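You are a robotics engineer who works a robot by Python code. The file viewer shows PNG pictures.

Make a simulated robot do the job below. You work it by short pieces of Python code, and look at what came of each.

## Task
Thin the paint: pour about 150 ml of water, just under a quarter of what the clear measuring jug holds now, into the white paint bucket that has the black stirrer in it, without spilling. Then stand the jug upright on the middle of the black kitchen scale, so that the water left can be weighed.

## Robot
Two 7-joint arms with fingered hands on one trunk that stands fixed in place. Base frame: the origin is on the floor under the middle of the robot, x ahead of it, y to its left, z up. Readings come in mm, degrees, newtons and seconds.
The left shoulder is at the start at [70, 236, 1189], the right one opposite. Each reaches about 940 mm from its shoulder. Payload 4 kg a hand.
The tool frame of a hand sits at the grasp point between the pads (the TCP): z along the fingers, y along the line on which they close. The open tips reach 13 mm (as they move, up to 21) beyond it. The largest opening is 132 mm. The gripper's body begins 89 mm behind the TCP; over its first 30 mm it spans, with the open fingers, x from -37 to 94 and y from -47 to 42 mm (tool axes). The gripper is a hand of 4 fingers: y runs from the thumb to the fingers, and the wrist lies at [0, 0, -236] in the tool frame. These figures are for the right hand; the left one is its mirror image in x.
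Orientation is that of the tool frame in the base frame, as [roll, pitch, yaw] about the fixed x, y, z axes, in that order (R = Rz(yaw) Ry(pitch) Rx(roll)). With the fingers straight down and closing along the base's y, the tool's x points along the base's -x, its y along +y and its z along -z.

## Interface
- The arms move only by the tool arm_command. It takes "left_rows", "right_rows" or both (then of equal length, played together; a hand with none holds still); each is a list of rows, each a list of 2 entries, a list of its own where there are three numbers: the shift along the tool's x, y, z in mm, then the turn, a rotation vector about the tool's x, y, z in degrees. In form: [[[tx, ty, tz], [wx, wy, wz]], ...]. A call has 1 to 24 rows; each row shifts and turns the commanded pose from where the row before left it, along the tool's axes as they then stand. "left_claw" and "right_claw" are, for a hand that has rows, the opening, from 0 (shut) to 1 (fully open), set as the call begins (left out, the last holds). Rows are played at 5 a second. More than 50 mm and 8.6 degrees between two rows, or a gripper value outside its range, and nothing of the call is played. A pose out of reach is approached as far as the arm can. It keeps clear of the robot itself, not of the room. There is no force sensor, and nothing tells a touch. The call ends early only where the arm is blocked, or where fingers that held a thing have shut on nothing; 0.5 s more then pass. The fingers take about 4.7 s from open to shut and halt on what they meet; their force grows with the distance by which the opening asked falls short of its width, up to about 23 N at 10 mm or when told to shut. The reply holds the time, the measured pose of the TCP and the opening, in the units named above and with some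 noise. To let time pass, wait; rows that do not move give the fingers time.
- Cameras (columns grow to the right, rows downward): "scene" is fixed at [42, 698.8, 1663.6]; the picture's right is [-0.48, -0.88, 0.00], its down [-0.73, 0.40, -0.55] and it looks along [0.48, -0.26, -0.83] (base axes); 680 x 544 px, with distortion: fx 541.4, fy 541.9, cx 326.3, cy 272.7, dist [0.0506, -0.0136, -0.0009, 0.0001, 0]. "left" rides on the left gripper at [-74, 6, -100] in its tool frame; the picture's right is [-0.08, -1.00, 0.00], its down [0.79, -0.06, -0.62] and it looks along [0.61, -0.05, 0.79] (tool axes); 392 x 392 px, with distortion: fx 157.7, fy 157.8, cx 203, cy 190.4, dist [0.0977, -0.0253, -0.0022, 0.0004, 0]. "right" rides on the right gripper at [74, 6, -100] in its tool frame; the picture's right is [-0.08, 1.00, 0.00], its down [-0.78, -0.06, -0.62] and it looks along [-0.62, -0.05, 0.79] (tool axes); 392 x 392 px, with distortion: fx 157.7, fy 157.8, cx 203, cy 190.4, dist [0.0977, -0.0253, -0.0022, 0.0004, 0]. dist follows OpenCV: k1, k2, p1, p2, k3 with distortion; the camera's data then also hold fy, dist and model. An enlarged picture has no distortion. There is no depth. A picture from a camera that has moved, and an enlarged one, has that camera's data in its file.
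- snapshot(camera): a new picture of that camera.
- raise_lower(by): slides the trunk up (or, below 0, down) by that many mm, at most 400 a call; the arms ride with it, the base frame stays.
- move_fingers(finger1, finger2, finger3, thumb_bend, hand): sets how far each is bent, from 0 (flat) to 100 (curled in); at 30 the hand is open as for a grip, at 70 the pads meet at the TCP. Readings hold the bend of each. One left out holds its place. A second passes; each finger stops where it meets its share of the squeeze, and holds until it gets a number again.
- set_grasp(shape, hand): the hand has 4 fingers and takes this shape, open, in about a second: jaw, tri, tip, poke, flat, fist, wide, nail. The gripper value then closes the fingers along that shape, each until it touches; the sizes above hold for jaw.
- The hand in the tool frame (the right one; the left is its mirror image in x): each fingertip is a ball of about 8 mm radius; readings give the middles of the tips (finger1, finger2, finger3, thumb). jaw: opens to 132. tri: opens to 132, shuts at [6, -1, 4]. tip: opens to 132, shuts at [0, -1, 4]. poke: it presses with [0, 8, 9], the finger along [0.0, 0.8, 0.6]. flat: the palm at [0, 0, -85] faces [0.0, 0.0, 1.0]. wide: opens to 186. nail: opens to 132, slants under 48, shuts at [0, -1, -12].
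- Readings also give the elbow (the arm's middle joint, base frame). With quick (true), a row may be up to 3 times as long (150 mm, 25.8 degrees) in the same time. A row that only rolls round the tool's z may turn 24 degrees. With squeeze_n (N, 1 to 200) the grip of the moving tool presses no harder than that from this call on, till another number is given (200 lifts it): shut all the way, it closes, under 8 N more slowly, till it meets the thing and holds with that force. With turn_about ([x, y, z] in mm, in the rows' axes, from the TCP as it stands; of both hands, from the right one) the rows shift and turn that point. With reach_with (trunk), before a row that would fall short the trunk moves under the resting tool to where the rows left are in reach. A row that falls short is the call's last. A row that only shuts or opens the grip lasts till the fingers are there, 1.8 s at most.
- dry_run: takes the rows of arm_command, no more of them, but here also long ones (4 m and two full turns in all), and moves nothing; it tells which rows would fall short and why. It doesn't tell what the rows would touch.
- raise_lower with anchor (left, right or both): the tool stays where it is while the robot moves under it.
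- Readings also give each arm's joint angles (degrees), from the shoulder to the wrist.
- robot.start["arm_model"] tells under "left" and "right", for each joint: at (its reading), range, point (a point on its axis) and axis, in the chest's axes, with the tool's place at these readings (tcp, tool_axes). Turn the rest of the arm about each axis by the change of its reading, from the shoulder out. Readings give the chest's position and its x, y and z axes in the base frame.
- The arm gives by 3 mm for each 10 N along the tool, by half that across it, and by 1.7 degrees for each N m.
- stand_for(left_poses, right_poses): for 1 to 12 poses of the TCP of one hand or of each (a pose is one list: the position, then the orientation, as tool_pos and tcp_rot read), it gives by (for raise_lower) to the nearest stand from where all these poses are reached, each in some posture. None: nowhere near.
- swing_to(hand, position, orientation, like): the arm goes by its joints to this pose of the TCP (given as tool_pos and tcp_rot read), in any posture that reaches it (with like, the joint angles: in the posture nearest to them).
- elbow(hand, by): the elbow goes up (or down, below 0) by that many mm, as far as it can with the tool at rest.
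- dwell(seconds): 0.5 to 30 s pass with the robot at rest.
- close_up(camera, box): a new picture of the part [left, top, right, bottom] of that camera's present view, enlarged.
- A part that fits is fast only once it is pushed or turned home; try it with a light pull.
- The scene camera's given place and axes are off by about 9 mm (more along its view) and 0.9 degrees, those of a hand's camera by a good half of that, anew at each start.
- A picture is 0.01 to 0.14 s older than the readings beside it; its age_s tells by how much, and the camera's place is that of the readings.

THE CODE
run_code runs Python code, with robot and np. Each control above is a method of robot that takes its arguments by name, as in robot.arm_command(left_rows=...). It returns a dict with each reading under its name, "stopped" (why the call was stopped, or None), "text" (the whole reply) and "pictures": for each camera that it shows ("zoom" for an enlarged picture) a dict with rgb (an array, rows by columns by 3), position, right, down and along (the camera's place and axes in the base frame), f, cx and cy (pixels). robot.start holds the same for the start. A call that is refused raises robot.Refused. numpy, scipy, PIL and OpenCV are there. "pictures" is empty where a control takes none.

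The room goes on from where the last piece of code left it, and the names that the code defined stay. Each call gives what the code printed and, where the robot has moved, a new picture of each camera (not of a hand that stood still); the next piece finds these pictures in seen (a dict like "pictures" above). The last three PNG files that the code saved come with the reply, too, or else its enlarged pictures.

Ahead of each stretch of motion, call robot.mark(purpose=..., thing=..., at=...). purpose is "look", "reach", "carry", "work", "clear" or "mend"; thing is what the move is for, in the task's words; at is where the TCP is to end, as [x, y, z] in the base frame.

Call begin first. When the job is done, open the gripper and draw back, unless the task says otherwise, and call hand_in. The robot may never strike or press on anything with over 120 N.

Request:
begin()

```text
The code runs in /workdir/runs/start0.
time_s: 0.0
left_tool_pos: [374.6, 416.5, 1183.0]
left_tcp_rot: [-180.0, -0.1, -179.9]
left_finger_gap: 131.7
left_shape: jaw
left_bend: [30.0, 30.0, 30.0, 30.0]
left_fingertips: [[-22.7, 74.6, 4.8], [0.4, 73.9, 4.5], [23.3, 73.7, 4.7], [-0.1, -76.0, 3.9]]
left_joint angles: [6.5, 143.5, 8.7, 112.5, -78.0, 54.5, -150.1]
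left_elbow: [67.7, 438.5, 1472.2]
right_tool_pos: [554.4, 73.5, 1092.8]
right_tcp_rot: [-179.8, 0.0, 179.9]
right_finger_gap: 131.7
right_shape: jaw
right_bend: [30.0, 30.0, 30.0, 30.0]
right_fingertips: [[23.6, 73.8, 5.4], [0.0, 73.2, 5.3], [-22.6, 73.7, 5.7], [0.2, -75.3, 4.2]]
right_joint angles: [127.3, -11.3, -114.1, 59.8, -83.7, 46.9, 65.6]
right_elbow: [341.0, -140.8, 1383.6]
trunk travel left (down, up): [-669.0, 271.0]
chest position: [2.8, 1.5, 1189.0]
chest axes: [[1.0, 0.0004, -0.0029], [-0.0004, 1.0, -0.0019], [0.0029, 0.0019, 1.0]]
at 0 s; pictures: scene, right, left
```

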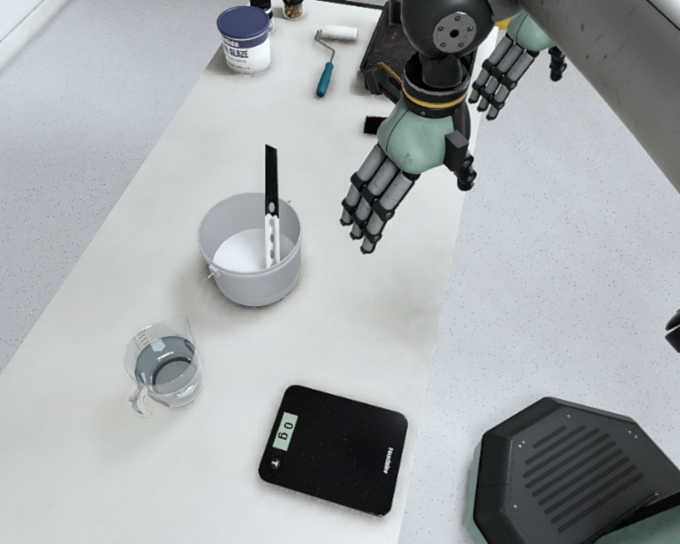

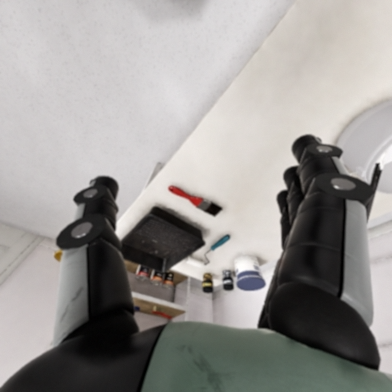

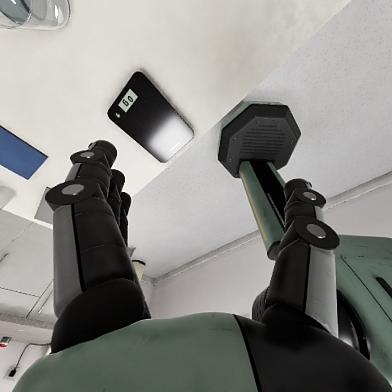

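```python
import json
from PIL import Image
s=robot.start
print(s.keys())
print(s['arm_model'])
for k,p in s['pictures'].items():
    print(k,{a:b for a,b in p.items() if a!='rgb'})
def save(p,name,scale=1):
    im=Image.fromarray(np.asarray(p['rgb']).astype(np.uint8))
    if scale!=1: im=im.resize((int(im.width*scale),int(im.height*scale)),Image.LANCZOS)
    im.save(name)
z1=robot.close_up(camera='scene',box=[100,295,230,425]); z1=z1['pictures']['zoom']
z2=robot.close_up(camera='scene',box=[165,135,345,315])['pictures']['zoom']
save(z1,'z1.png');save(z2,'z2.png');save(s['pictures']['scene'],'s.png',2)
print({a:b for a,b in z1.items() if a!='rgb'},z1['rgb'].shape)
```

```text
dict_keys(['stopped', 'text', 'time_s', 'left_tool_pos', 'left_tcp_rot', 'left_finger_gap', 'left_shape', 'left_bend', 'left_fingertips', 'left_joint angles', 'left_elbow', 'right_tool_pos', 'right_tcp_rot', 'right_finger_gap', 'right_shape', 'right_bend', 'right_fingertips', 'right_joint angles', 'right_elbow', 'trunk travel left (down, up)', 'chest position', 'chest axes', 'pictures', 'arm_model'])
{'left': {'at': [6.55, 143.54, 8.68, 112.51, -77.96, 54.53, -150.11], 'range': [[-66.0, 170.0], [-23.0, 147.0], [-147.0, 147.0], [2.0, 144.0], [-84.0, 84.0], [-115.0, 115.0], [-172.0, 172.0]], 'point': [[66.6, 160.0, 0.8], [66.6, 233.3, 0.9], [56.8, 295.1, 84.3], [64.4, 435.4, 285.2], [334.8, 356.0, 277.9], [366.9, 411.5, 232.7], [367.1, 411.7, 177.7]], 'axis': [[0.0, -1.0, -0.0019], [0.9931, -0.0002, 0.1169], [0.094, -0.5928, -0.7999], [0.2186, 0.7961, -0.5643], [-0.285, -0.501, -0.8172], [-0.8672, 0.498, -0.0028], [-0.0048, -0.0027, 1.0]], 'slides': [False, False, False, False, False, False, False], 'tcp': [368.0, 412.2, -3.7], 'tool_axes': [[-1.0, -0.0004, -0.0048], [-0.0004, 1.0, 0.0027], [0.0048,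 0.0027, -1.0]]}, 'right': {'at': [127.32, -11.29, -114.09, 59.76, -83.66, 46.94, 65.6], 'range': [[-66.0, 170.0], [-23.0, 147.0], [-147.0, 147.0], [2.0, 144.0], [-84.0, 84.0], [-115.0, 115.0], [-172.0, 172.0]], 'point': [[66.6, -164.5, 0.2], [66.6, -237.7, 0.0], [147.7, -217.4, 62.3], [340.2, -142.0, 193.9], [495.3, 93.5, 196.9], [547.7, 69.9, 143.5], [548.0, 70.0, 88.5]], 'axis': [[0.0, -1.0, -0.0019], [0.6085, 0.0015, -0.7935], [0.7782, 0.1946, 0.5971], [-0.6189, 0.399, 0.6766], [0.6186, -0.2831, 0.7329], [0.4127, 0.9109, 0.0036], [0.0045, 0.0019, -1.0]], 'slides': [False, False, False, False, False, False, False], 'tcp': [548.8, 70.4, -92.9], 'tool_axes': [[-1.0, -0.0004, -0.0045], [-0.0004, 1.0, 0.0019], [0.0045, 0.0019, -1.0]]}}
scene {'position': array([  42. ,  698.8, 1663.6]), 'right': array([-0.4772, -0.8788,  0.    ]), 'down': array([-0.7338,  0.3984, -0.5502]), 'along': array([ 0.4835, -0.2626, -0.835 ]), 'f': 541.4, 'cx': 326.3, 'cy': 272.7, 'fy': 541.9, 'dist': array([ 0.0506, -0.0136, -0.0009,  0.0001,  0.    ]), 'model': 'radial', 'age_s': 0.042}
right {'position': array([ 482.2,   81.5, 1193. ]), 'right': array([ 7.660e-02,  9.971e-01, -5.000e-04]), 'down': array([ 0.7863, -0.0602,  0.6149]), 'along': array([ 0.6131, -0.0474, -0.7886]), 'f': 157.7, 'cx': 203.0, 'cy': 190.4, 'fy': 157.8, 'dist': array([ 0.0977, -0.0253, -0.0022,  0.0004,  0.    ]), 'model': 'radial', 'age_s': 0.028}
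left {'position': array([ 450. ,  423.9, 1282. ]), 'right': array([ 0.0773, -0.997 ,  0.0022]), 'down': array([-0.7836, -0.0594,  0.6184]), 'along': array([-0.6163, -0.0495, -0.7859]), 'f': 157.7, 'cx': 203.0, 'cy': 190.4, 'fy': 157.8, 'dist': array([ 0.0977, -0.0253, -0.0022,  0.0004,  0.    ]), 'model': 'radial', 'age_s': 0.044}
{'position': array([  42. ,  698.8, 1663.6]), 'right': array([-0.4772, -0.8788,  0.    ]), 'down': array([-0.7338,  0.3984, -0.5502]), 'along': array([ 0.4835, -0.2626, -0.835 ]), 'f': 2282.6, 'cx': 1015.2, 'cy': -93.6, 'age_s': 0.042} (545, 680, 3)
at 0 s; pictures: z1.png, z2.png, s.png
```

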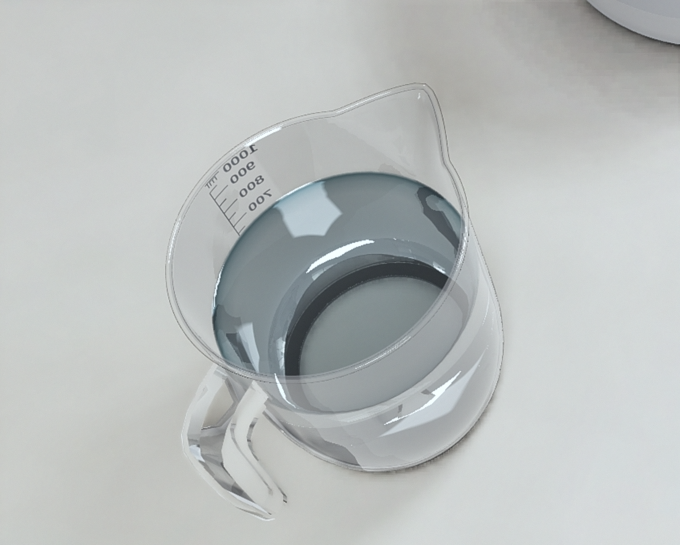

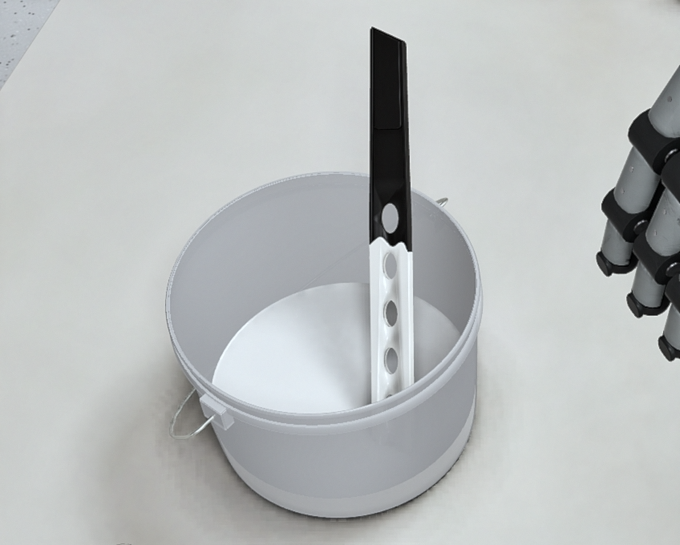

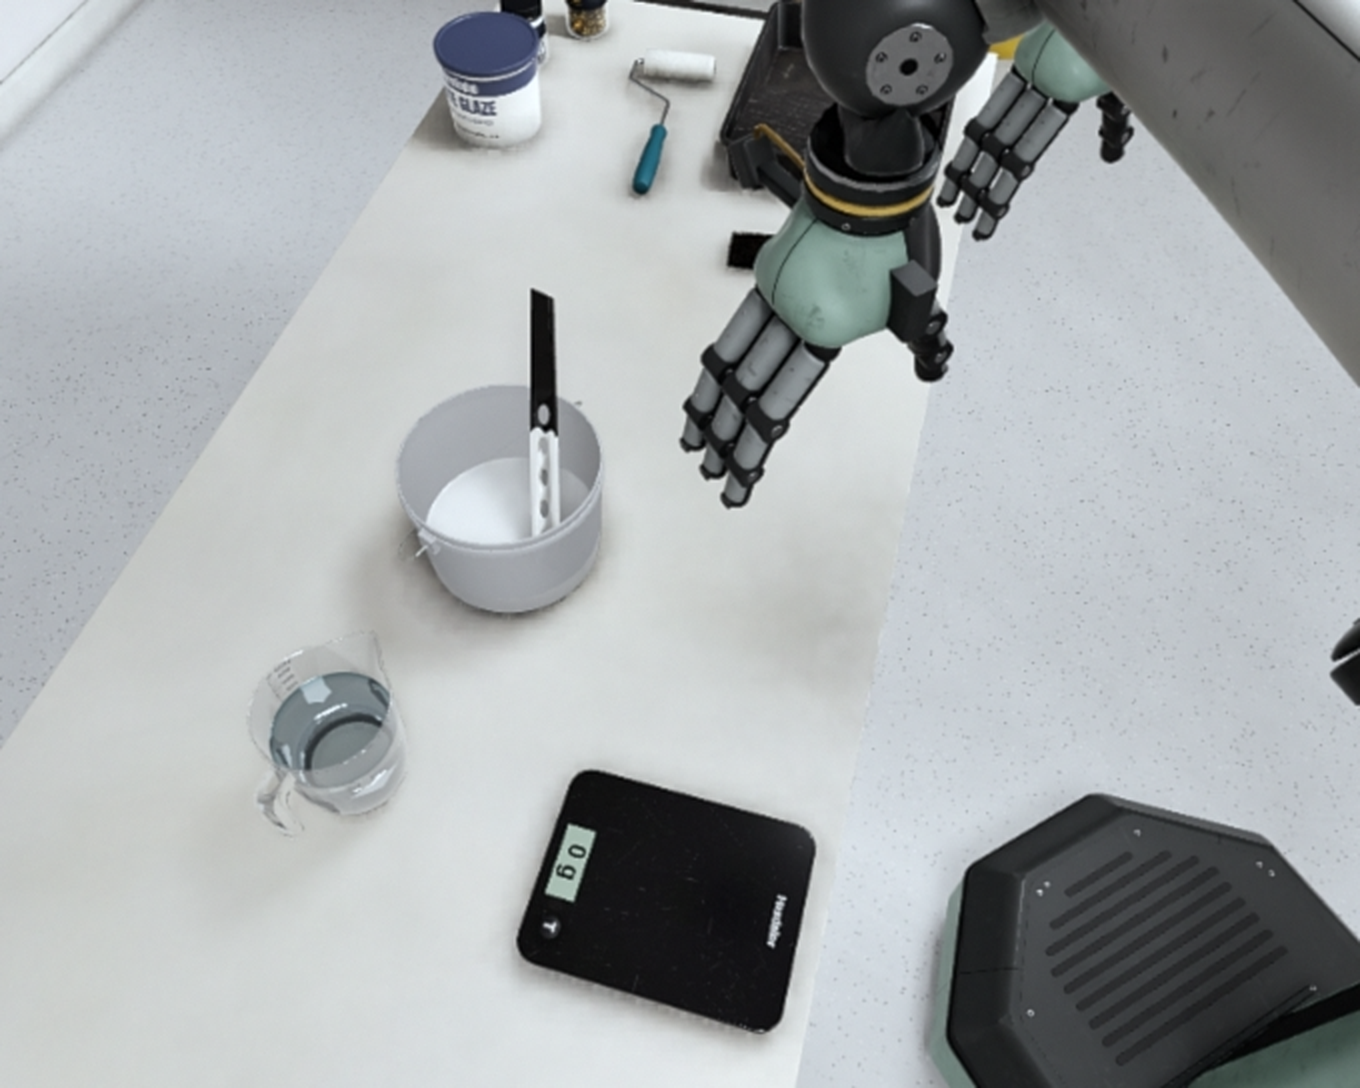

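```python
import cv2
from scipy.spatial.transform import Rotation as Rot
from scipy.optimize import least_squares
np.set_printoptions(precision=1,suppress=True,linewidth=160)
def Rc(p): return np.array([p['right'],p['down'],p['along']],float)
def Kc(p): return np.array([[p['f'],0,p['cx']],[0,p.get('fy',p['f']),p['cy']],[0,0,1]],float)
def ray(p,uv):
    d=p.get('dist',None)
    x=cv2.undistortPoints(np.array(uv,float).reshape(-1,1,2),Kc(p),None if d is None else np.array(d,float)).reshape(2)
    v=Rc(p).T@np.array([x[0],x[1],1]); return np.array(p['position'],float),v/np.linalg.norm(v)
def proj(p,X):
    X=np.atleast_2d(np.array(X,float)); c=(X-p['position'])@Rc(p).T
    d=p.get('dist',None)
    u,_=cv2.projectPoints(c.reshape(-1,1,3),np.zeros(3),np.zeros(3),Kc(p),np.zeros(5) if d is None else np.array(d,float))
    return u.reshape(-1,2)
def atz(p,uv,z):
    o,v=ray(p,uv); return o+v*(z-o[2])/v[2]
def tri(*obs):
    A=np.zeros((3,3));b=np.zeros(3);rs=[ray(p,uv) for p,uv in obs]
    for o,v in rs:
        M=np.eye(3)-np.outer(v,v);A+=M;b+=M@o
    X=np.linalg.solve(A,b)
    return X,[round(float(np.linalg.norm(np.cross(X-o,v))),1) for o,v in rs]
def zoom(cam,box): return robot.close_up(camera=cam,box=box)['pictures']['zoom']
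zl=zoom('left',[95,55,215,175]); zs=zoom('scene',[245,370,425,530]); zl2=zoom('left',[0,0,100,80])
save(zl,'a.png');save(zs,'b.png');save(zl2,'c.png')
print(zl['rgb'].shape,zs['rgb'].shape,zl2['rgb'].shape)
```

```text
(392, 392, 3) (545, 680, 3) (392, 392, 3)
at 0 s; pictures: a.png, b.png, c.png
```

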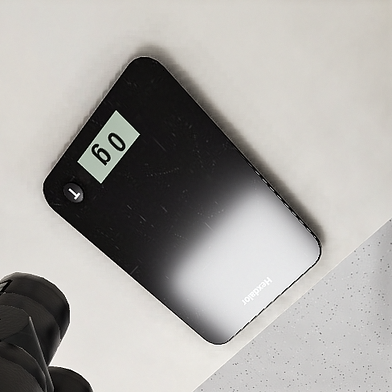

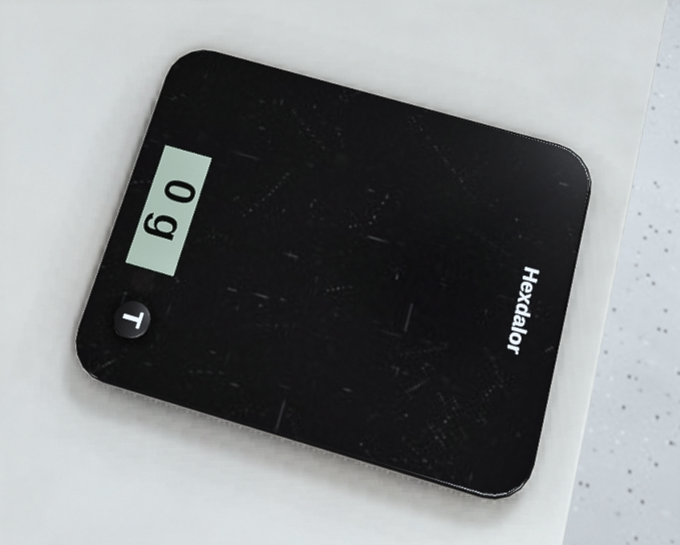

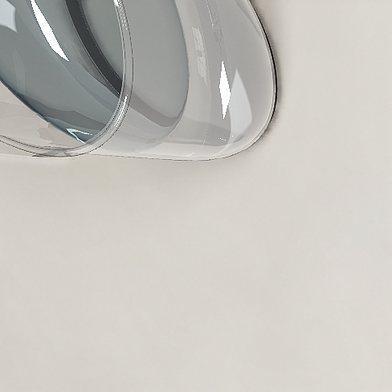

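```python
prs=[((164,145.5),(116.5,112)),((212,157),(140.5,134.5)),((174,276),(102,183)),((126,263),(77.5,161.5)),((132,320),(73,192)),((523,310),(257,291))]
for a,b in prs: print(tri((zs,a),(zl,b)))
zr=zoom('right',[150,170,290,310]); zr2=zoom('right',[300,85,392,215]); zs2=zoom('scene',[200,0,400,150])
save(zr,'a.png',2);save(zr2,'b.png',2);save(zs2,'c.png',1.5)
```

```text
(array([363.6, 617.5, 736.2]), [8.2, 8.2])
(array([347.1, 599.2, 735.2]), [8.8, 8.8])
(array([303.1, 642.4, 734.8]), [8.8, 8.8])
(array([320.1, 660.4, 736. ]), [9.1, 9.1])
(array([293.5, 669.8, 738.3]), [9.2, 9.2])
(array([206.1, 500.4, 731.2]), [7.5, 7.5])
at 0 s; pictures: a.png, b.png, c.png
```

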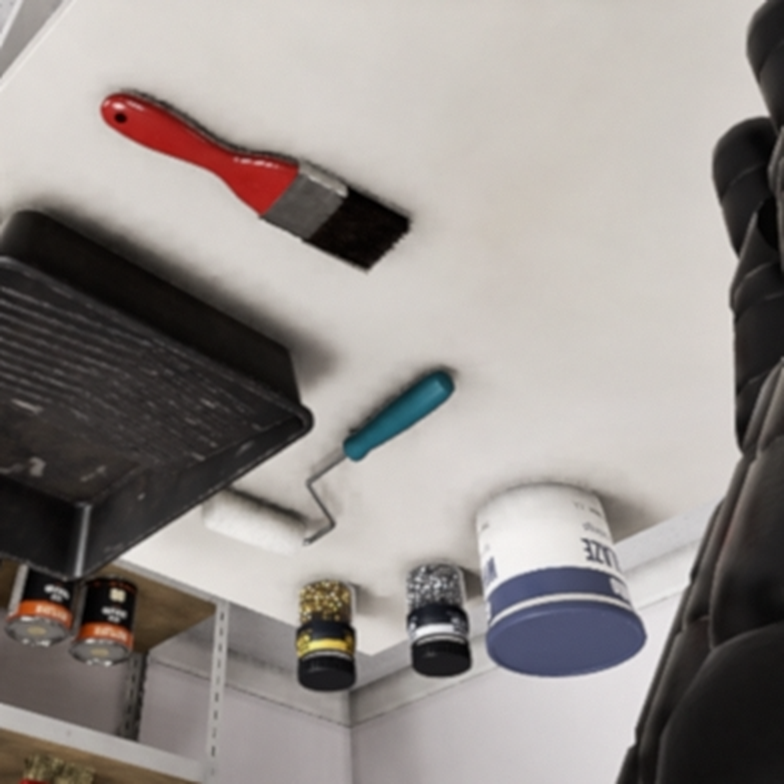

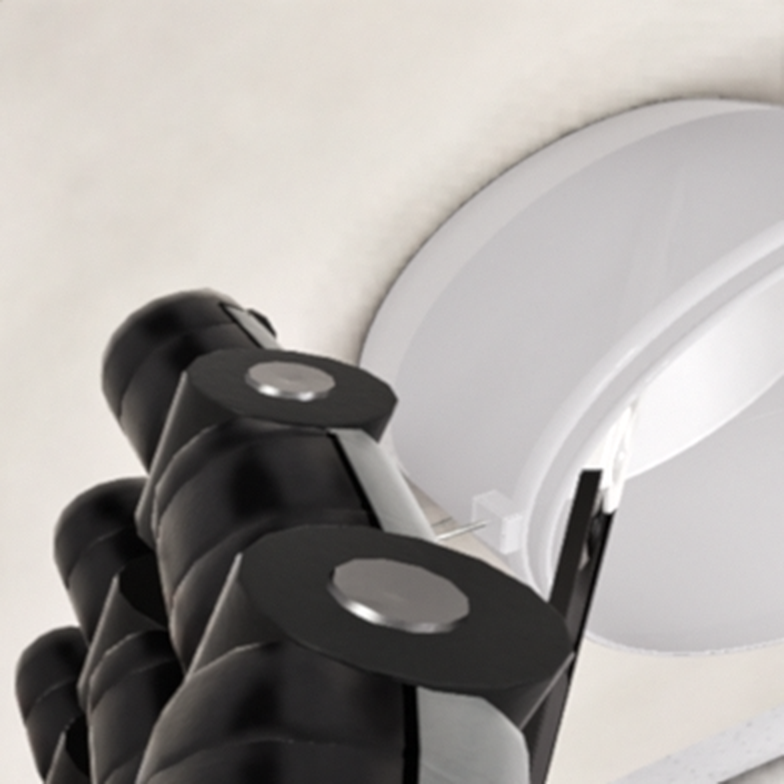

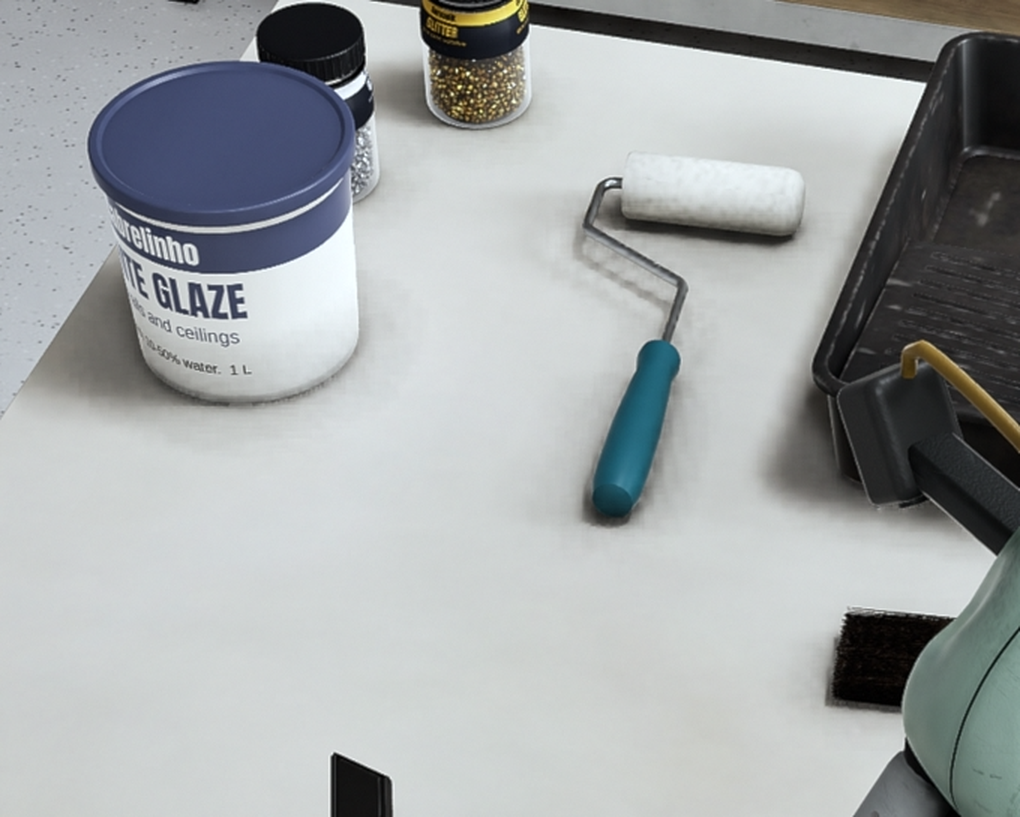

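```python
h=lambda u,k:(np.array(u,float)+.5)/k-.5
prs2=[((611,501),(443,382)),((658,349),(352,449)),((683,283),(311,483)),((586,226),(333,524)),((609,182),(311,542)),((835,700),(409,222)),((847,610),(369,269)),((222,134),(566,637))]
for a,b in prs2: print(tri((zs2,h(a,1.5)),(zr,h(b,2))))
print('stir',tri((z2,(388,35)),(zr2,h((592,470),2))))
def Rm(rpy): return Rot.from_euler('xyz',rpy,degrees=True).as_matrix()
zh=zoom('scene',[325,150,485,270]); zh2=zoom('scene',[460,40,580,130])
def mark(p,pts,name,scale=1,col=(255,0,0)):
    im=cv2.resize(np.ascontiguousarray(p['rgb']).astype(np.uint8),None,fx=scale,fy=scale,interpolation=cv2.INTER_CUBIC)
    for u in proj(p,pts):
        u=(u+.5)*scale-.5
        if np.all(np.abs(u)<1e4): cv2.circle(im,(int(round(u[0])),int(round(u[1]))),1 if len(pts)>20 else 3,col,-1)
    Image.fromarray(im).save(name)
LT=np.array(s['left_fingertips'])@Rm(s['left_tcp_rot']).T+s['left_tool_pos']
RT=np.array(s['right_fingertips'])@Rm(s['right_tcp_rot']).T+s['right_tool_pos']
mark(zh,LT,'a.png',1.5);mark(zh2,RT,'b.png',1.5)
print(proj(zh,LT)*1.5,proj(zh2,RT)*1.5, zh['f'],zh2['f'])
```

```text
(array([1087.9,  151.3,  742.7]), [13.3, 13.3])
(array([1174.4,   75.1,  747.9]), [10.2, 10.2])
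(array([1212.2,   38.2,  754.1]), [11.6, 11.6])
(array([1293.4,   54.1,  747.5]), [13.0, 13.0])
(array([1306.6,   32.2,  758.5]), [11.8, 11.8])
(array([914.4, 123.5, 735.2]), [13.5, 13.5])
(array([950.3,  94.5, 748. ]), [10.3, 10.3])
(array([1319. ,  249.9,  844.4]), [11.1, 11.1])
stir (array([709. , 424.9, 924.1]), [48.3, 48.3])
[[ 79.6 390. ]
 [146.1 474.3]
 [211.9 563.9]
 [828.1 175.8]] [[221.6 590.4]
 [146.5 514.7]
 [ 71.2 448.1]
 [763.9 269.8]] 2310.1 3115.7
at 0 s; pictures: a.png, b.png
```

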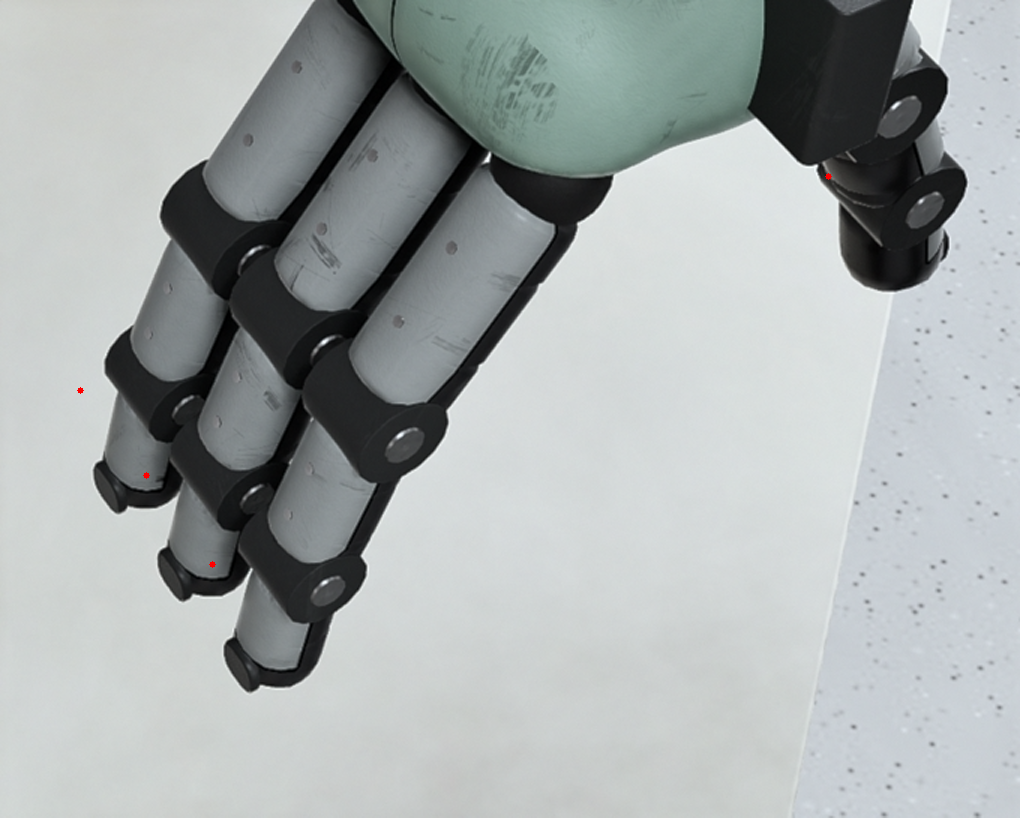

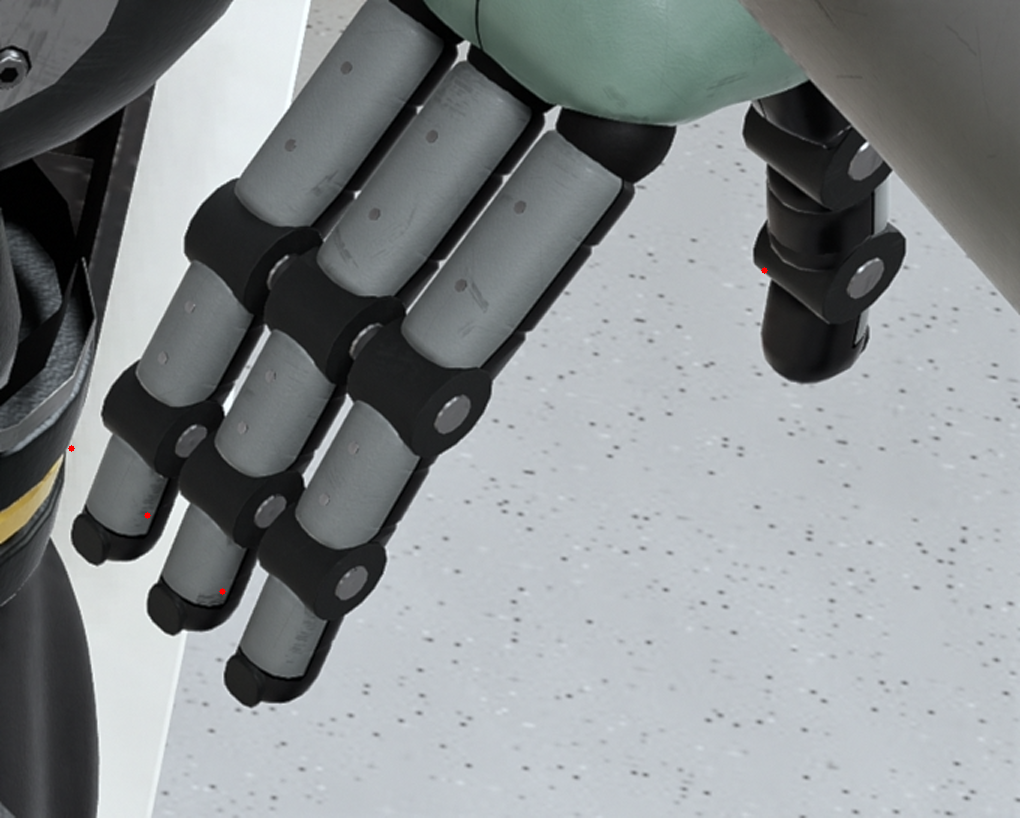

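```python
zlf=zoom('left',[60,120,160,220]); zlt=zoom('left',[255,150,345,240]); 
zrf=zoom('right',[260,115,360,215]); zrt=zoom('right',[55,150,145,240])
mark(zlf,LT,'a.png',1.5);mark(zlt,LT,'b.png',1.5);mark(zrf,RT,'c.png',1.5);mark(zrt,RT,'d.png',1.5)
A=[np.array(Image.open(n+'.png')) for n in 'abcd']
import os
for n in 'abcd': os.remove(n+'.png')
Image.fromarray(np.vstack([np.hstack(A[:2]),np.hstack(A[2:])])).save('e.png')
print(proj(zlf,LT)*1.5,proj(zlt,LT)*1.5,proj(zrf,RT)*1.5,proj(zrt,RT)*1.5)
zj=zoom('scene',[112,312,222,420]); save(zj,'j.png',2); print(zj['f'])
```

```text
[[ 216.2  182.6]
 [ 276.6  347.5]
 [ 322.5  475.7]
 [1381.8  413.2]] [[-998.1    9.7]
 [-931.1  192.4]
 [-880.3  334.4]
 [ 293.4  265.2]] [[ 282.7  174.8]
 [ 222.2  348.4]
 [ 182.2  478.1]
 [-886.3  422.5]] [[1608.7  -29.2]
 [1542.1  161.7]
 [1498.1  304.3]
 [ 323.   243.2]]
2746.5
at 0 s; pictures: e.png, j.png
```

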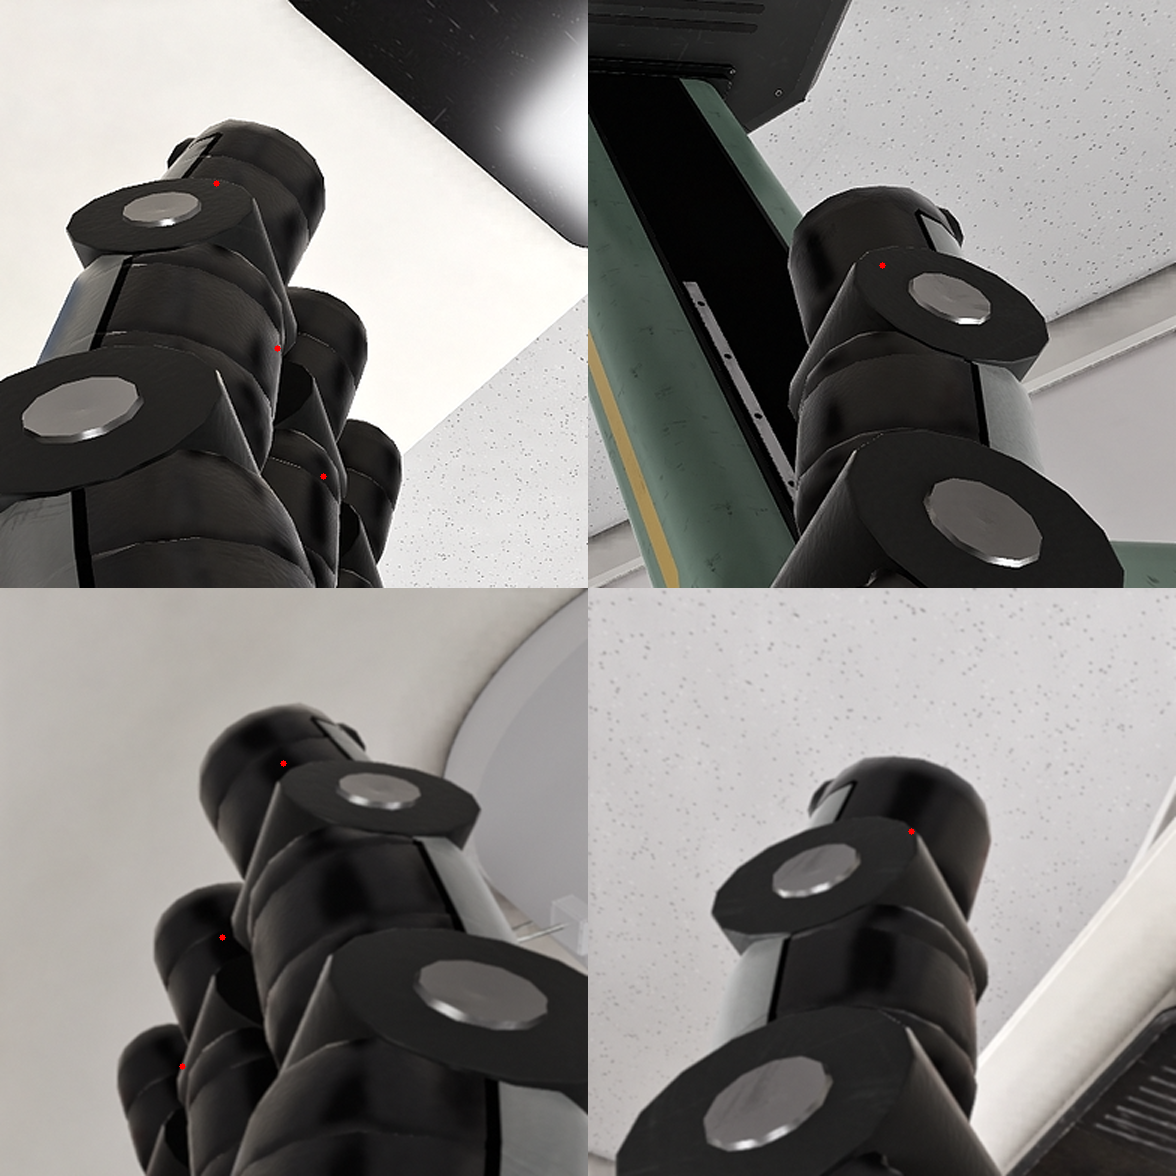

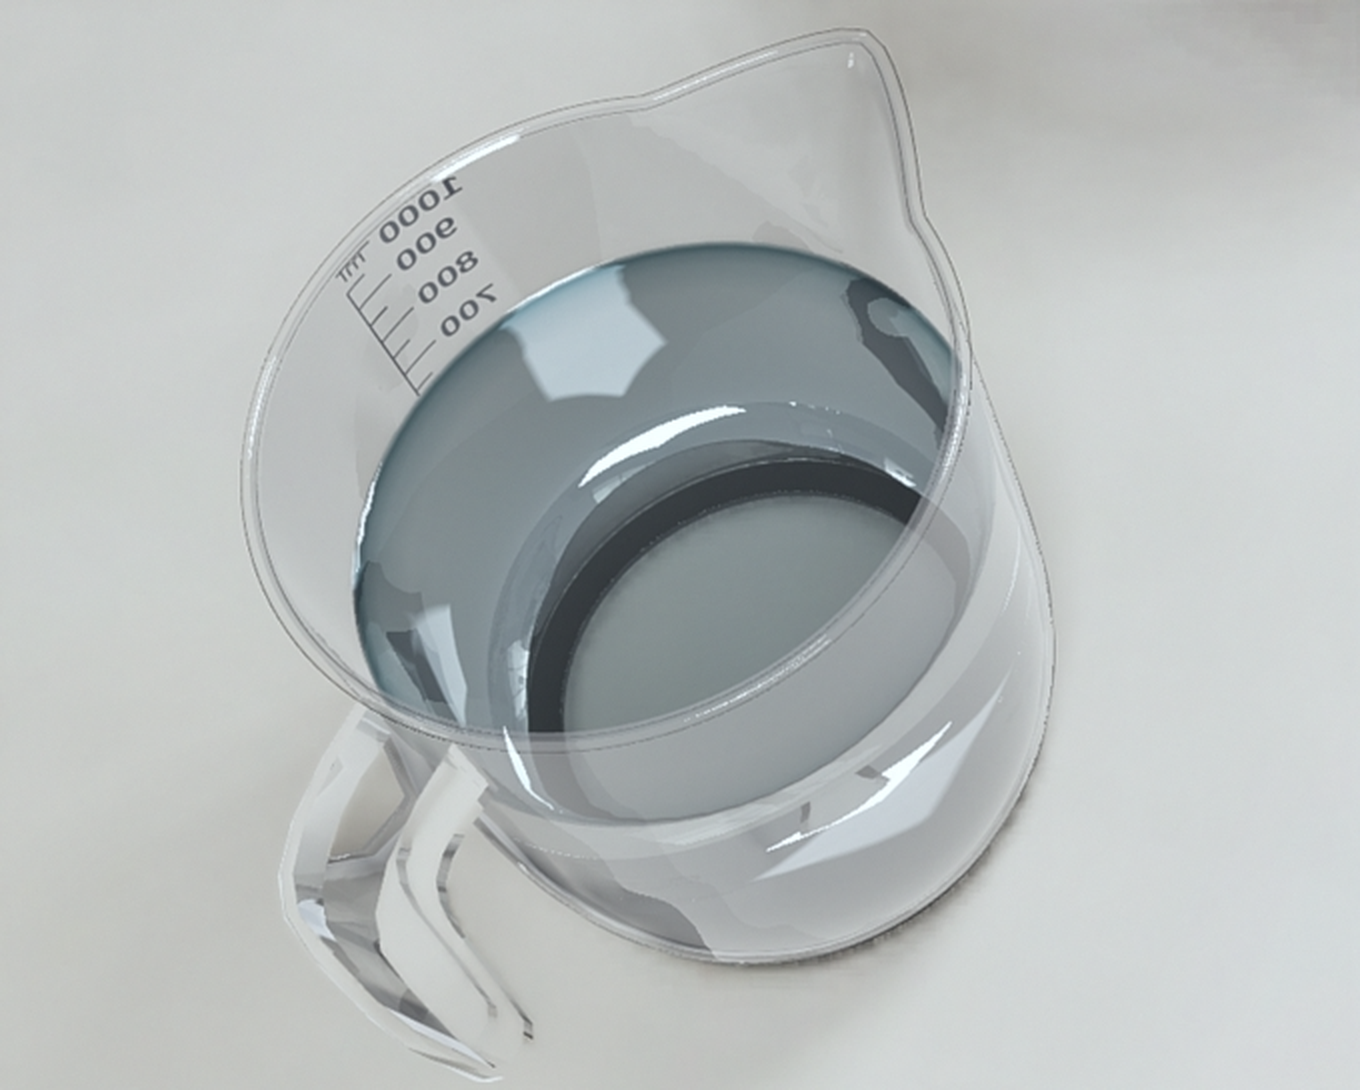

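```python
def cor(p,c):
    q=dict(p); R=Rc(p); U,_,Vt=np.linalg.svd(R); R=U@Vt
    q['position']=np.array(p['position'],float)+R.T@c[:3]
    R2=(R.T@Rot.from_rotvec(np.radians(c[3:6])).as_matrix()).T
    q['right'],q['down'],q['along']=R2
    return q
known=[] # cam, pic, X, uv, sigma px
for X,u in zip(LT,[(140,463),(209,550),(277,641),(886,246)]): known.append(('scene',zh,X,h(u,1.5),5))
for X,u in zip(RT,[(276,660),(197,588),(121,518),(806,340)]): known.append(('scene',zh2,X,h(u,1.5),5))
for X,u,p in zip(LT,[(248,190),(301,347),(344,472),(283,262)],[zlf]*3+[zlt]): known.append(('left',p,X,h(u,1.5),7))
for X,u,p in zip(RT,[(276,186),(221,356),(176,489),(321,244)],[zrf]*3+[zrt]): known.append(('right',p,X,h(u,1.5),7))
pts=[] # list of (group, [(cam,pic,uv,sig)])
for i,(a,b) in enumerate(prs): pts.append(('scale' if i!=4 else None,[('scene',zs,np.array(a,float),2),('left',zl,np.array(b,float),1.2)]))
for i,(a,b) in enumerate(prs2):
    if i in (5,6): continue
    pts.append((None,[('scene',zs2,h(a,1.5),3),('right',zr,h(b,2),1.5)]))
CI={'scene':0,'left':1,'right':2}
def bundle():
    X0=[tri(*[(p,u) for _,p,u,_ in o])[0] for _,o in pts]
    def res(x):
        C=x[:18].reshape(3,6); P=x[18:].reshape(-1,3); r=[]
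        r+=list(C[0]/[7,7,11,.7,.7,.7])+list(C[1]/[3,3,5,.4,.4,.4])+list(C[2]/[3,3,5,.4,.4,.4])
        for c,p,X,u,sg in known: r+=list((proj(cor(p,C[CI[c]]),X)[0]-u)/sg)
        for (g,o),X in zip(pts,P):
            for c,p,u,sg in o: r+=list((proj(cor(p,C[CI[c]]),X)[0]-u)/sg)
        zz=np.array([X[2] for (g,o),X in zip(pts,P) if g=='scale']); r+=list((zz-zz.mean())/.5)
        return np.array(r)
    so=least_squares(res,np.r_[np.zeros(18),np.ravel(X0)])
    cov=np.linalg.inv(so.jac.T@so.jac); sd=np.sqrt(np.diag(cov))
    return so.x[:18].reshape(3,6),so.x[18:].reshape(-1,3),sd,so
C,P,sd,so=bundle()
with np.printoptions(precision=2): print(C,sd[:18].reshape(3,6))
print(np.c_[P,sd[18:].reshape(-1,3)],so.cost,len(so.fun)); print(so.fun)
```

```text
[[-9.31 -8.65 -0.5   0.45 -0.21  0.51]
 [-1.1   0.09 -4.08 -0.14  0.05  0.13]
 [ 0.29 -0.56 -0.34  0.13  0.05 -0.09]] [[2.67 2.45 5.78 0.24 0.25 0.18]
 [1.17 1.03 1.25 0.33 0.3  0.29]
 [1.24 0.92 1.21 0.27 0.36 0.31]]
[[ 373.2  618.6  754.3    2.3    2.9    7.1]
 [ 357.   600.6  754.2    2.3    2.7    7.1]
 [ 313.9  643.2  754.1    2.4    3.1    7.1]
 [ 330.7  661.   754.2    2.4    3.2    7.1]
 [ 304.6  670.4  756.     2.4    3.3    7.4]
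 [ 219.1  504.4  754.1    2.5    2.2    7.1]
 [1107.1  151.6  740.2   10.2    3.9    8.8]
 [1198.8   72.9  743.1   12.9    5.2   10.1]
 [1239.9   34.4  747.7   14.3    5.9   10.7]
 [1322.8   50.6  741.3   15.9    6.1   11.2]
 [1337.4   27.7  751.9   16.4    6.5   11.2]
 [1342.9  250.9  844.1   12.9    4.     8. ]] 6.593611986264544 103
[-1.3 -1.2 -0.   0.6 -0.3  0.7 -0.4  0.  -0.8 -0.4  0.1  0.3  0.1 -0.2 -0.1  0.3  0.1 -0.2  0.   0.2 -0.1 -0.2 -0.2 -0.4 -0.3 -0.6 -0.2  0.5  0.1  0.1  0.1
  0.6  0.6 -0.5 -0.3 -0.1  0.   0.1 -0.   0.  -0.1 -0.1  0.1 -0.2 -0.3  0.   0.2 -0.4  0.   0.5  0.6  0.7 -0.1 -0.7 -0.2  0.2  0.3 -0.2  0.  -0.2 -0.2  0.2
 -0.2 -0.1  0.1  0.1 -0.3 -0.1  0.3  0.2 -0.1 -0.4 -0.2  0.6 -0.1 -0.6  0.1 -0.6  0.   0.6 -0.2  0.6  0.  -0.1  0.  -0.1  0.  -0.4  0.2 -0.5  0.  -0.1  0.
 -0.1 -0.1  0.4 -0.2  0.5  0.2  0.1 -0.1 -0.  -0.2]
at 0 s; pictures: none, as the robot has not moved
```

```python
def cs(p): return cor(p,C[0])
def cl(p): return cor(p,C[1])
def cr(p): return cor(p,C[2])
rimO=[(600,99),(520,121),(440,163),(370,218),(310,285),(265,362),(243,440),(241,510),(258,590),(300,660),(360,710),(450,745),(540,753),(620,746),(700,725),(800,680),(880,608),(935,525),(965,440),(973,360),(960,285)]
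wat=[(720,241),(640,252),(560,281),(480,333),(420,394),(375,470),(354,560),(360,640),(800,250),(870,276),(930,322),(600,825),(680,820),(760,798),(850,750),(920,680),(970,592)]
base=[(600,925),(660,951),(740,964),(820,954),(900,920),(970,860),(1020,790),(1048,710)]
rimL=[(121,0),(130,35),(133,70),(128,105),(110,137),(80,154),(50,157),(20,152)]
baseL=[(252,5),(268,40),(276,80),(273,115),(255,142),(225,157)]
def circ_res(p,uvs,cx,cy,z,r):
    return [np.linalg.norm(atz(p,u,z)[:2]-[cx,cy])-r for u in uvs]
def fitjug(zt=None):
    def res(x):
        cx,cy,zr_,rr,zw,rw,zb,rb=x
        r=circ_res(cs(zj),[h(u,2) for u in rimO],cx,cy,zr_,rr)+circ_res(cs(zj),[h(u,2) for u in wat],cx,cy,zw,rw)+circ_res(cs(zj),[h(u,2) for u in base],cx,cy,zb,rb)
        if zt is None: r+=circ_res(cl(zl2),rimL,cx,cy,zr_,rr)+circ_res(cl(zl2),baseL,cx,cy,zb,rb)
        else: r+=[(zb-zt)*10]
        return r
    so=least_squares(res,[600,760,870,58,820,52,737,50]); return so.x,np.sqrt(np.mean(so.fun**2))
for zt in (None,730,737,745): print(zt,fitjug(zt))
brim=[(166,305),(175,268),(205,224),(250,192),(300,175),(345,171),(430,198),(465,235),(480,285),(470,335),(440,372),(400,398),(350,414),(300,417),(250,408),(200,380),(175,345)]
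bbase=[(235,470),(265,498),(300,513),(340,518),(380,512),(420,494),(455,462),(472,425)]
bbaseR=[(362,350),(400,272),(470,197),(550,143),(630,110),(710,98),(780,103)]
def fitb(zt=None):
    def res(x):
        cx,cy,zr_,rr,zb,rb=x
        r=circ_res(cs(z2),brim,cx,cy,zr_,rr)+circ_res(cs(z2),bbase,cx,cy,zb,rb)
        if zt is None: r+=circ_res(cr(zr2),[h(u,2) for u in bbaseR],cx,cy,zb,rb)+circ_res(cr(zr2),[h(u,2) for u in [(600,645),(680,657),(770,645)]],cx,cy,zr_,rr)
        else: r+=[(zb-zt)*10]
        return r
    so=least_squares(res,[700,480,870,95,737,85]); return so.x,np.sqrt(np.mean(so.fun**2))
for zt in (None,730,737,745): print(zt,fitb(zt))
```

```text
None (array([517.3, 760.3, 872.3,  57.7, 830.3,  52.4, 752.3,  47.2]), np.float64(0.43292831136802623))
730 (array([529.8, 761.8, 850.6,  59.3, 807.7,  53.8, 730. ,  48.9]), np.float64(0.35235673478134494))
737 (array([526.3, 761.4, 856.7,  58.8, 814.1,  53.4, 737. ,  48.6]), np.float64(0.3497293730147575))
745 (array([522.2, 760.9, 863.6,  58.3, 821.5,  52.9, 745. ,  48.2]), np.float64(0.3467266738529735))
None (array([679.1, 530.3, 869.4,  97.2, 740.7,  87.9]), np.float64(1.6560856661079582))
730 (array([683.6, 528.5, 862. ,  97.4, 730. ,  87.8]), np.float64(0.579820695156331))
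737 (array([678.9, 529.8, 868. ,  96.7, 737. ,  87.1]), np.float64(0.5754972394776514))
745 (array([673.5, 531.3, 874.9,  95.8, 745. ,  86.4]), np.float64(0.5705561472734111))
at 0 s; pictures: none, as the robot has not moved
```

```python
J,_=fitjug(744); print(J); jc=J[:2]; zrim=J[2]
pj=cs(zj)
def pol(X): d=X[:2]-jc; return np.array([np.linalg.norm(d),np.degrees(np.arctan2(d[1],d[0])),X[2]])
for n,u in [('tip',(868,30)),('tip in',(860,44)),('s1',(645,96)),('s2',(925,215))]:
    print(n,[pol(atz(pj,h(u,2),zrim+dz)) for dz in (0,-4,-8)])
for n,u in [('h root a',(362,708)),('h root b',(455,750)),('h out a',(282,880)),('h out b',(378,925)),('h end a',(490,1078)),('h end b',(530,1035))]:
    print(n,[pol(atz(pj,h(u,2),zrim+dz)) for dz in (-5,-15,-30,-80,-100)])
# marks on inner wall
def onwall(p,u,off=0,far=True):
    o,v=ray(p,u); ts=np.linspace(800,1200,8001); X=o+ts[:,None]*v
    r=np.linalg.norm(X[:,:2]-jc,axis=1); rw=J[5]+off+(X[:,2]-J[4])*(J[3]-2.6-J[5])/(J[2]-J[4])
    i=np.where(r<rw)[0]; return X[i[-1] if far else i[0]]
for n,u in zip([950,900,850,800,750,700,650,'w'],[(348,293),(360,309),(371,325),(383,341),(394,356),(405,372),(415,387),(420,395)]): print(n,pol(onwall(pj,h(u,2))),pol(onwall(pj,h(u,2),2.3)))
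for u in [(185,42),(602,155),(522,508),(65,372)]: print('scale',atz(cs(zs),u,755))
ps=cs(s['pictures']['scene'])
for u in [(400,540),(467,200),(0,372),(205,72)]: print('table',atz(ps,u,738))
for z in (950,1000,1030,1060): print('stir top',atz(cs(z2),(388,35),z))
print('stir low',[atz(cs(z2),(392,395),z) for z in (770,790,810)], atz(cs(z2),(390,180),869))
zm=zoom('scene',[125,322,165,354]); save(zm,'m.png',1.5)
```

```text
[522.7 761.  862.8  58.4 820.6  53.  744.   48.2]
tip [array([ 77.6, -52.9, 862.8]), array([ 79.2, -51.4, 858.8]), array([ 80.8, -50. , 854.8])]
tip in [array([ 74.8, -53.1, 862.8]), array([ 76.3, -51.5, 858.8]), array([ 78. , -50.1, 854.8])]
s1 [array([ 58.5, -25. , 862.8]), array([ 60.8, -23.9, 858.8]), array([ 63.1, -22.8, 854.8])]
s2 [array([ 58.4, -80.9, 862.8]), array([ 58.9, -78.6, 858.8]), array([ 59.4, -76.4, 854.8])]
h root a [array([ 57.6, 117.5, 857.8]), array([ 56.6, 111.9, 847.8]), array([ 56. , 103.4, 832.8]), array([ 62.8,  76.7, 782.8]), array([ 68.7,  68.3, 762.8])]
h root b [array([ 57.3, 134.9, 857.8]), array([ 54.6, 130.1, 847.8]), array([ 51.3, 122. , 832.8]), array([ 49.6,  90.8, 782.8]), array([ 52.9,  79.2, 762.8])]
h out a [array([ 85.4, 124.1, 857.8]), array([ 84. , 120.6, 847.8]), array([ 82.4, 115.1, 832.8]), array([ 83. ,  96.2, 782.8]), array([ 85.7,  89. , 762.8])]
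h out b [array([ 86.3, 136. , 857.8]), array([ 83.8, 132.9, 847.8]), array([ 80.6, 127.9, 832.8]), array([ 74.9, 109. , 782.8]), array([ 75.1, 101. , 762.8])]
h end a [array([107.4, 150.7, 857.8]), array([104. , 148.8, 847.8]), array([ 99.3, 145.7, 832.8]), array([ 86. , 133.1, 782.8]), array([ 82.1, 127.1, 762.8])]
h end b [array([100.8, 153.4, 857.8]), array([ 97.2, 151.5, 847.8]), array([ 92.1, 148.4, 832.8]), array([ 77.5, 135.2, 782.8]), array([ 73.1, 128.6, 762.8])]
950 [ 55.3  33.8 856. ] [ 57.4  32.9 852.4]
900 [ 55.   33.8 850.4] [ 57.   32.9 846.9]
850 [ 54.6  33.9 845. ] [ 56.7  33.  841.4]
800 [ 54.2  33.9 839.3] [ 56.3  33.  835.8]
750 [ 53.9  33.9 834. ] [ 55.9  33.  830.4]
700 [ 53.5  34.  828.4] [ 55.6  33.1 824.8]
650 [ 53.2  34.2 823.3] [ 55.2  33.2 819.6]
w [ 53.   34.3 820.6] [ 55.1  33.3 816.9]
scale [418.  584.9 755. ]
scale [263.5 429.6 755. ]
scale [144.9 552.  755. ]
scale [298.4 708.  755. ]
table [113.3 549.2 738. ]
table [621.   37.1 738. ]
table [ 701.2 1034.9  738. ]
table [1340.   381.4  738. ]
stir top [779.  429.8 950. ]
stir top [ 728.5  448.9 1000. ]
stir top [ 698.1  460.3 1030. ]
stir top [ 667.8  471.7 1060. ]
stir low [array([651.8, 506.2, 770. ]), array([638.5, 510.6, 790. ]), array([625.1, 515. , 810. ])] [739.2 455.7 869. ]
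at 0 s; pictures: m.png
```

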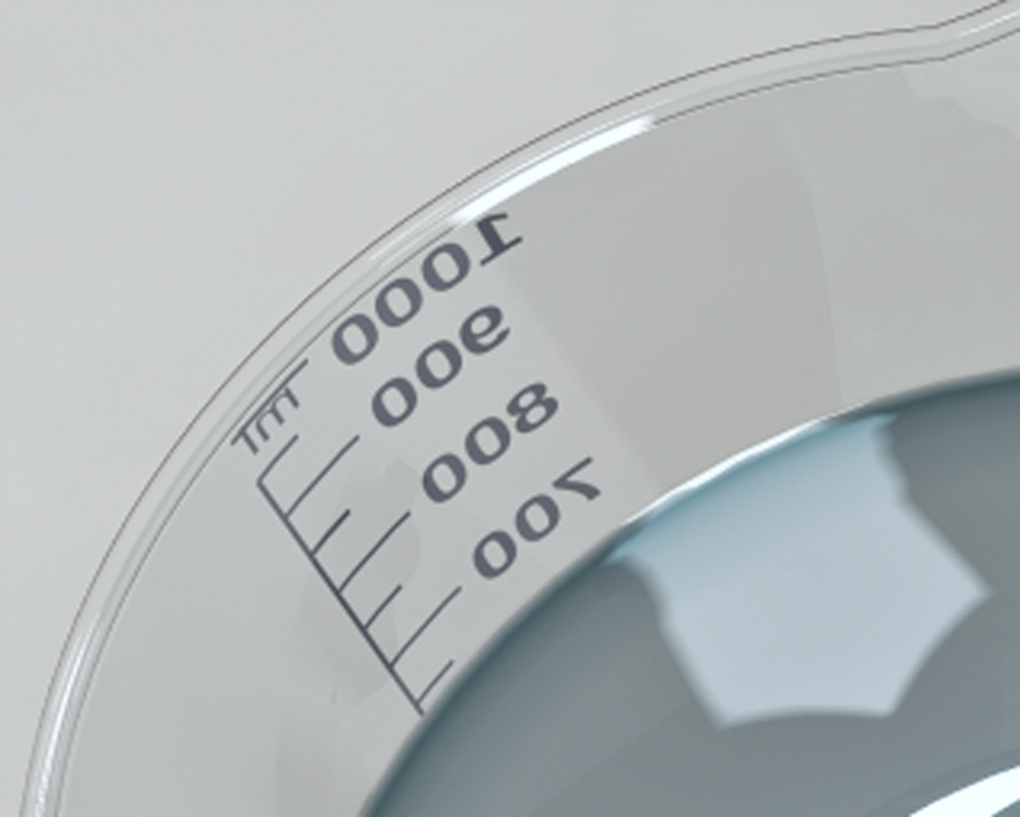

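```python
RL=Rm(s['left_tcp_rot']);TL=np.array(s['left_tool_pos'])
def toolplane(p,u,x):
    o,v=ray(p,u); o=RL.T@(o-TL); v=RL.T@v; return o+v*(x-o[0])/v[0]
for n,u,x in [('f pip',(404,443),34.5),('f dip',(326,591),33.5),('f base',(552,170),23),('t pip',(903,116),12),('t dip',(924,208),11)]: print(n,toolplane(cs(zh),h(u,1.5),x))
for n,p,u,x in [('f pip',zlf,(80,405),-34.5),('f dip',zlf,(161,208),-33.5),('t pip',zlt,(985-588,520),-12),('t dip',zlt,(951-588,295),-11)]: print(n,toolplane(cl(p),h(u,1.5),x))
# jug interior model, jug frame: x toward spout, z from rim (0) down
def interior(depth0=42.2):
    g=np.arange(-56,78,1.0)+.5; gy=np.arange(-56,56,1.0)+.5; gz=np.arange(-121,0,1.0)+.5
    X,Y,Z=np.meshgrid(g,gy,gz,indexing='ij'); r=np.hypot(X,Y); a=np.abs(np.degrees(np.arctan2(Y,X)))
    rw=55.8+Z*(2.8/42.2)
    sp=19*np.clip(1-a/28,0,1)**1.3*np.clip(1+Z/36,0,1)
    m=r<rw+sp
    return np.c_[X[m],Y[m],Z[m]]
VOX=interior(); print('total',len(VOX)/1e3,'now',(VOX[:,2]<-42.2).sum()/1e3)
def keep(th,head=0):
    t=np.radians(th); up=np.array([-np.sin(t),0,np.cos(t)]); return ((VOX-[75,0,0])@up<head).sum()/1e3
for th in range(24,48,2): print(th,keep(th),keep(th,2))
```

```text
f pip [ 34.5  59.9 -52.2]
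f dip [ 33.5  71.5 -19.2]
f base [ 23.   28.7 -88.4]
t pip [ 12.  -58.1 -48.3]
t dip [ 11.  -71.5 -17.6]
f pip [-34.5  55.9 -51.4]
f dip [-33.5  67.  -21.2]
t pip [-12.  -56.1 -47.7]
t dip [-11.  -70.5 -16.4]
total 1030.096 now 630.876
24 716.464 737.198
26 688.12 709.002
28 659.076 680.396
30 629.312 650.762
32 598.486 620.364
34 566.786 588.878
36 533.978 556.416
38 499.804 522.458
40 464.082 487.268
42 427.108 450.524
44 387.756 411.62
46 346.904 371.094
at 0 s; pictures: none, as the robot has not moved
```

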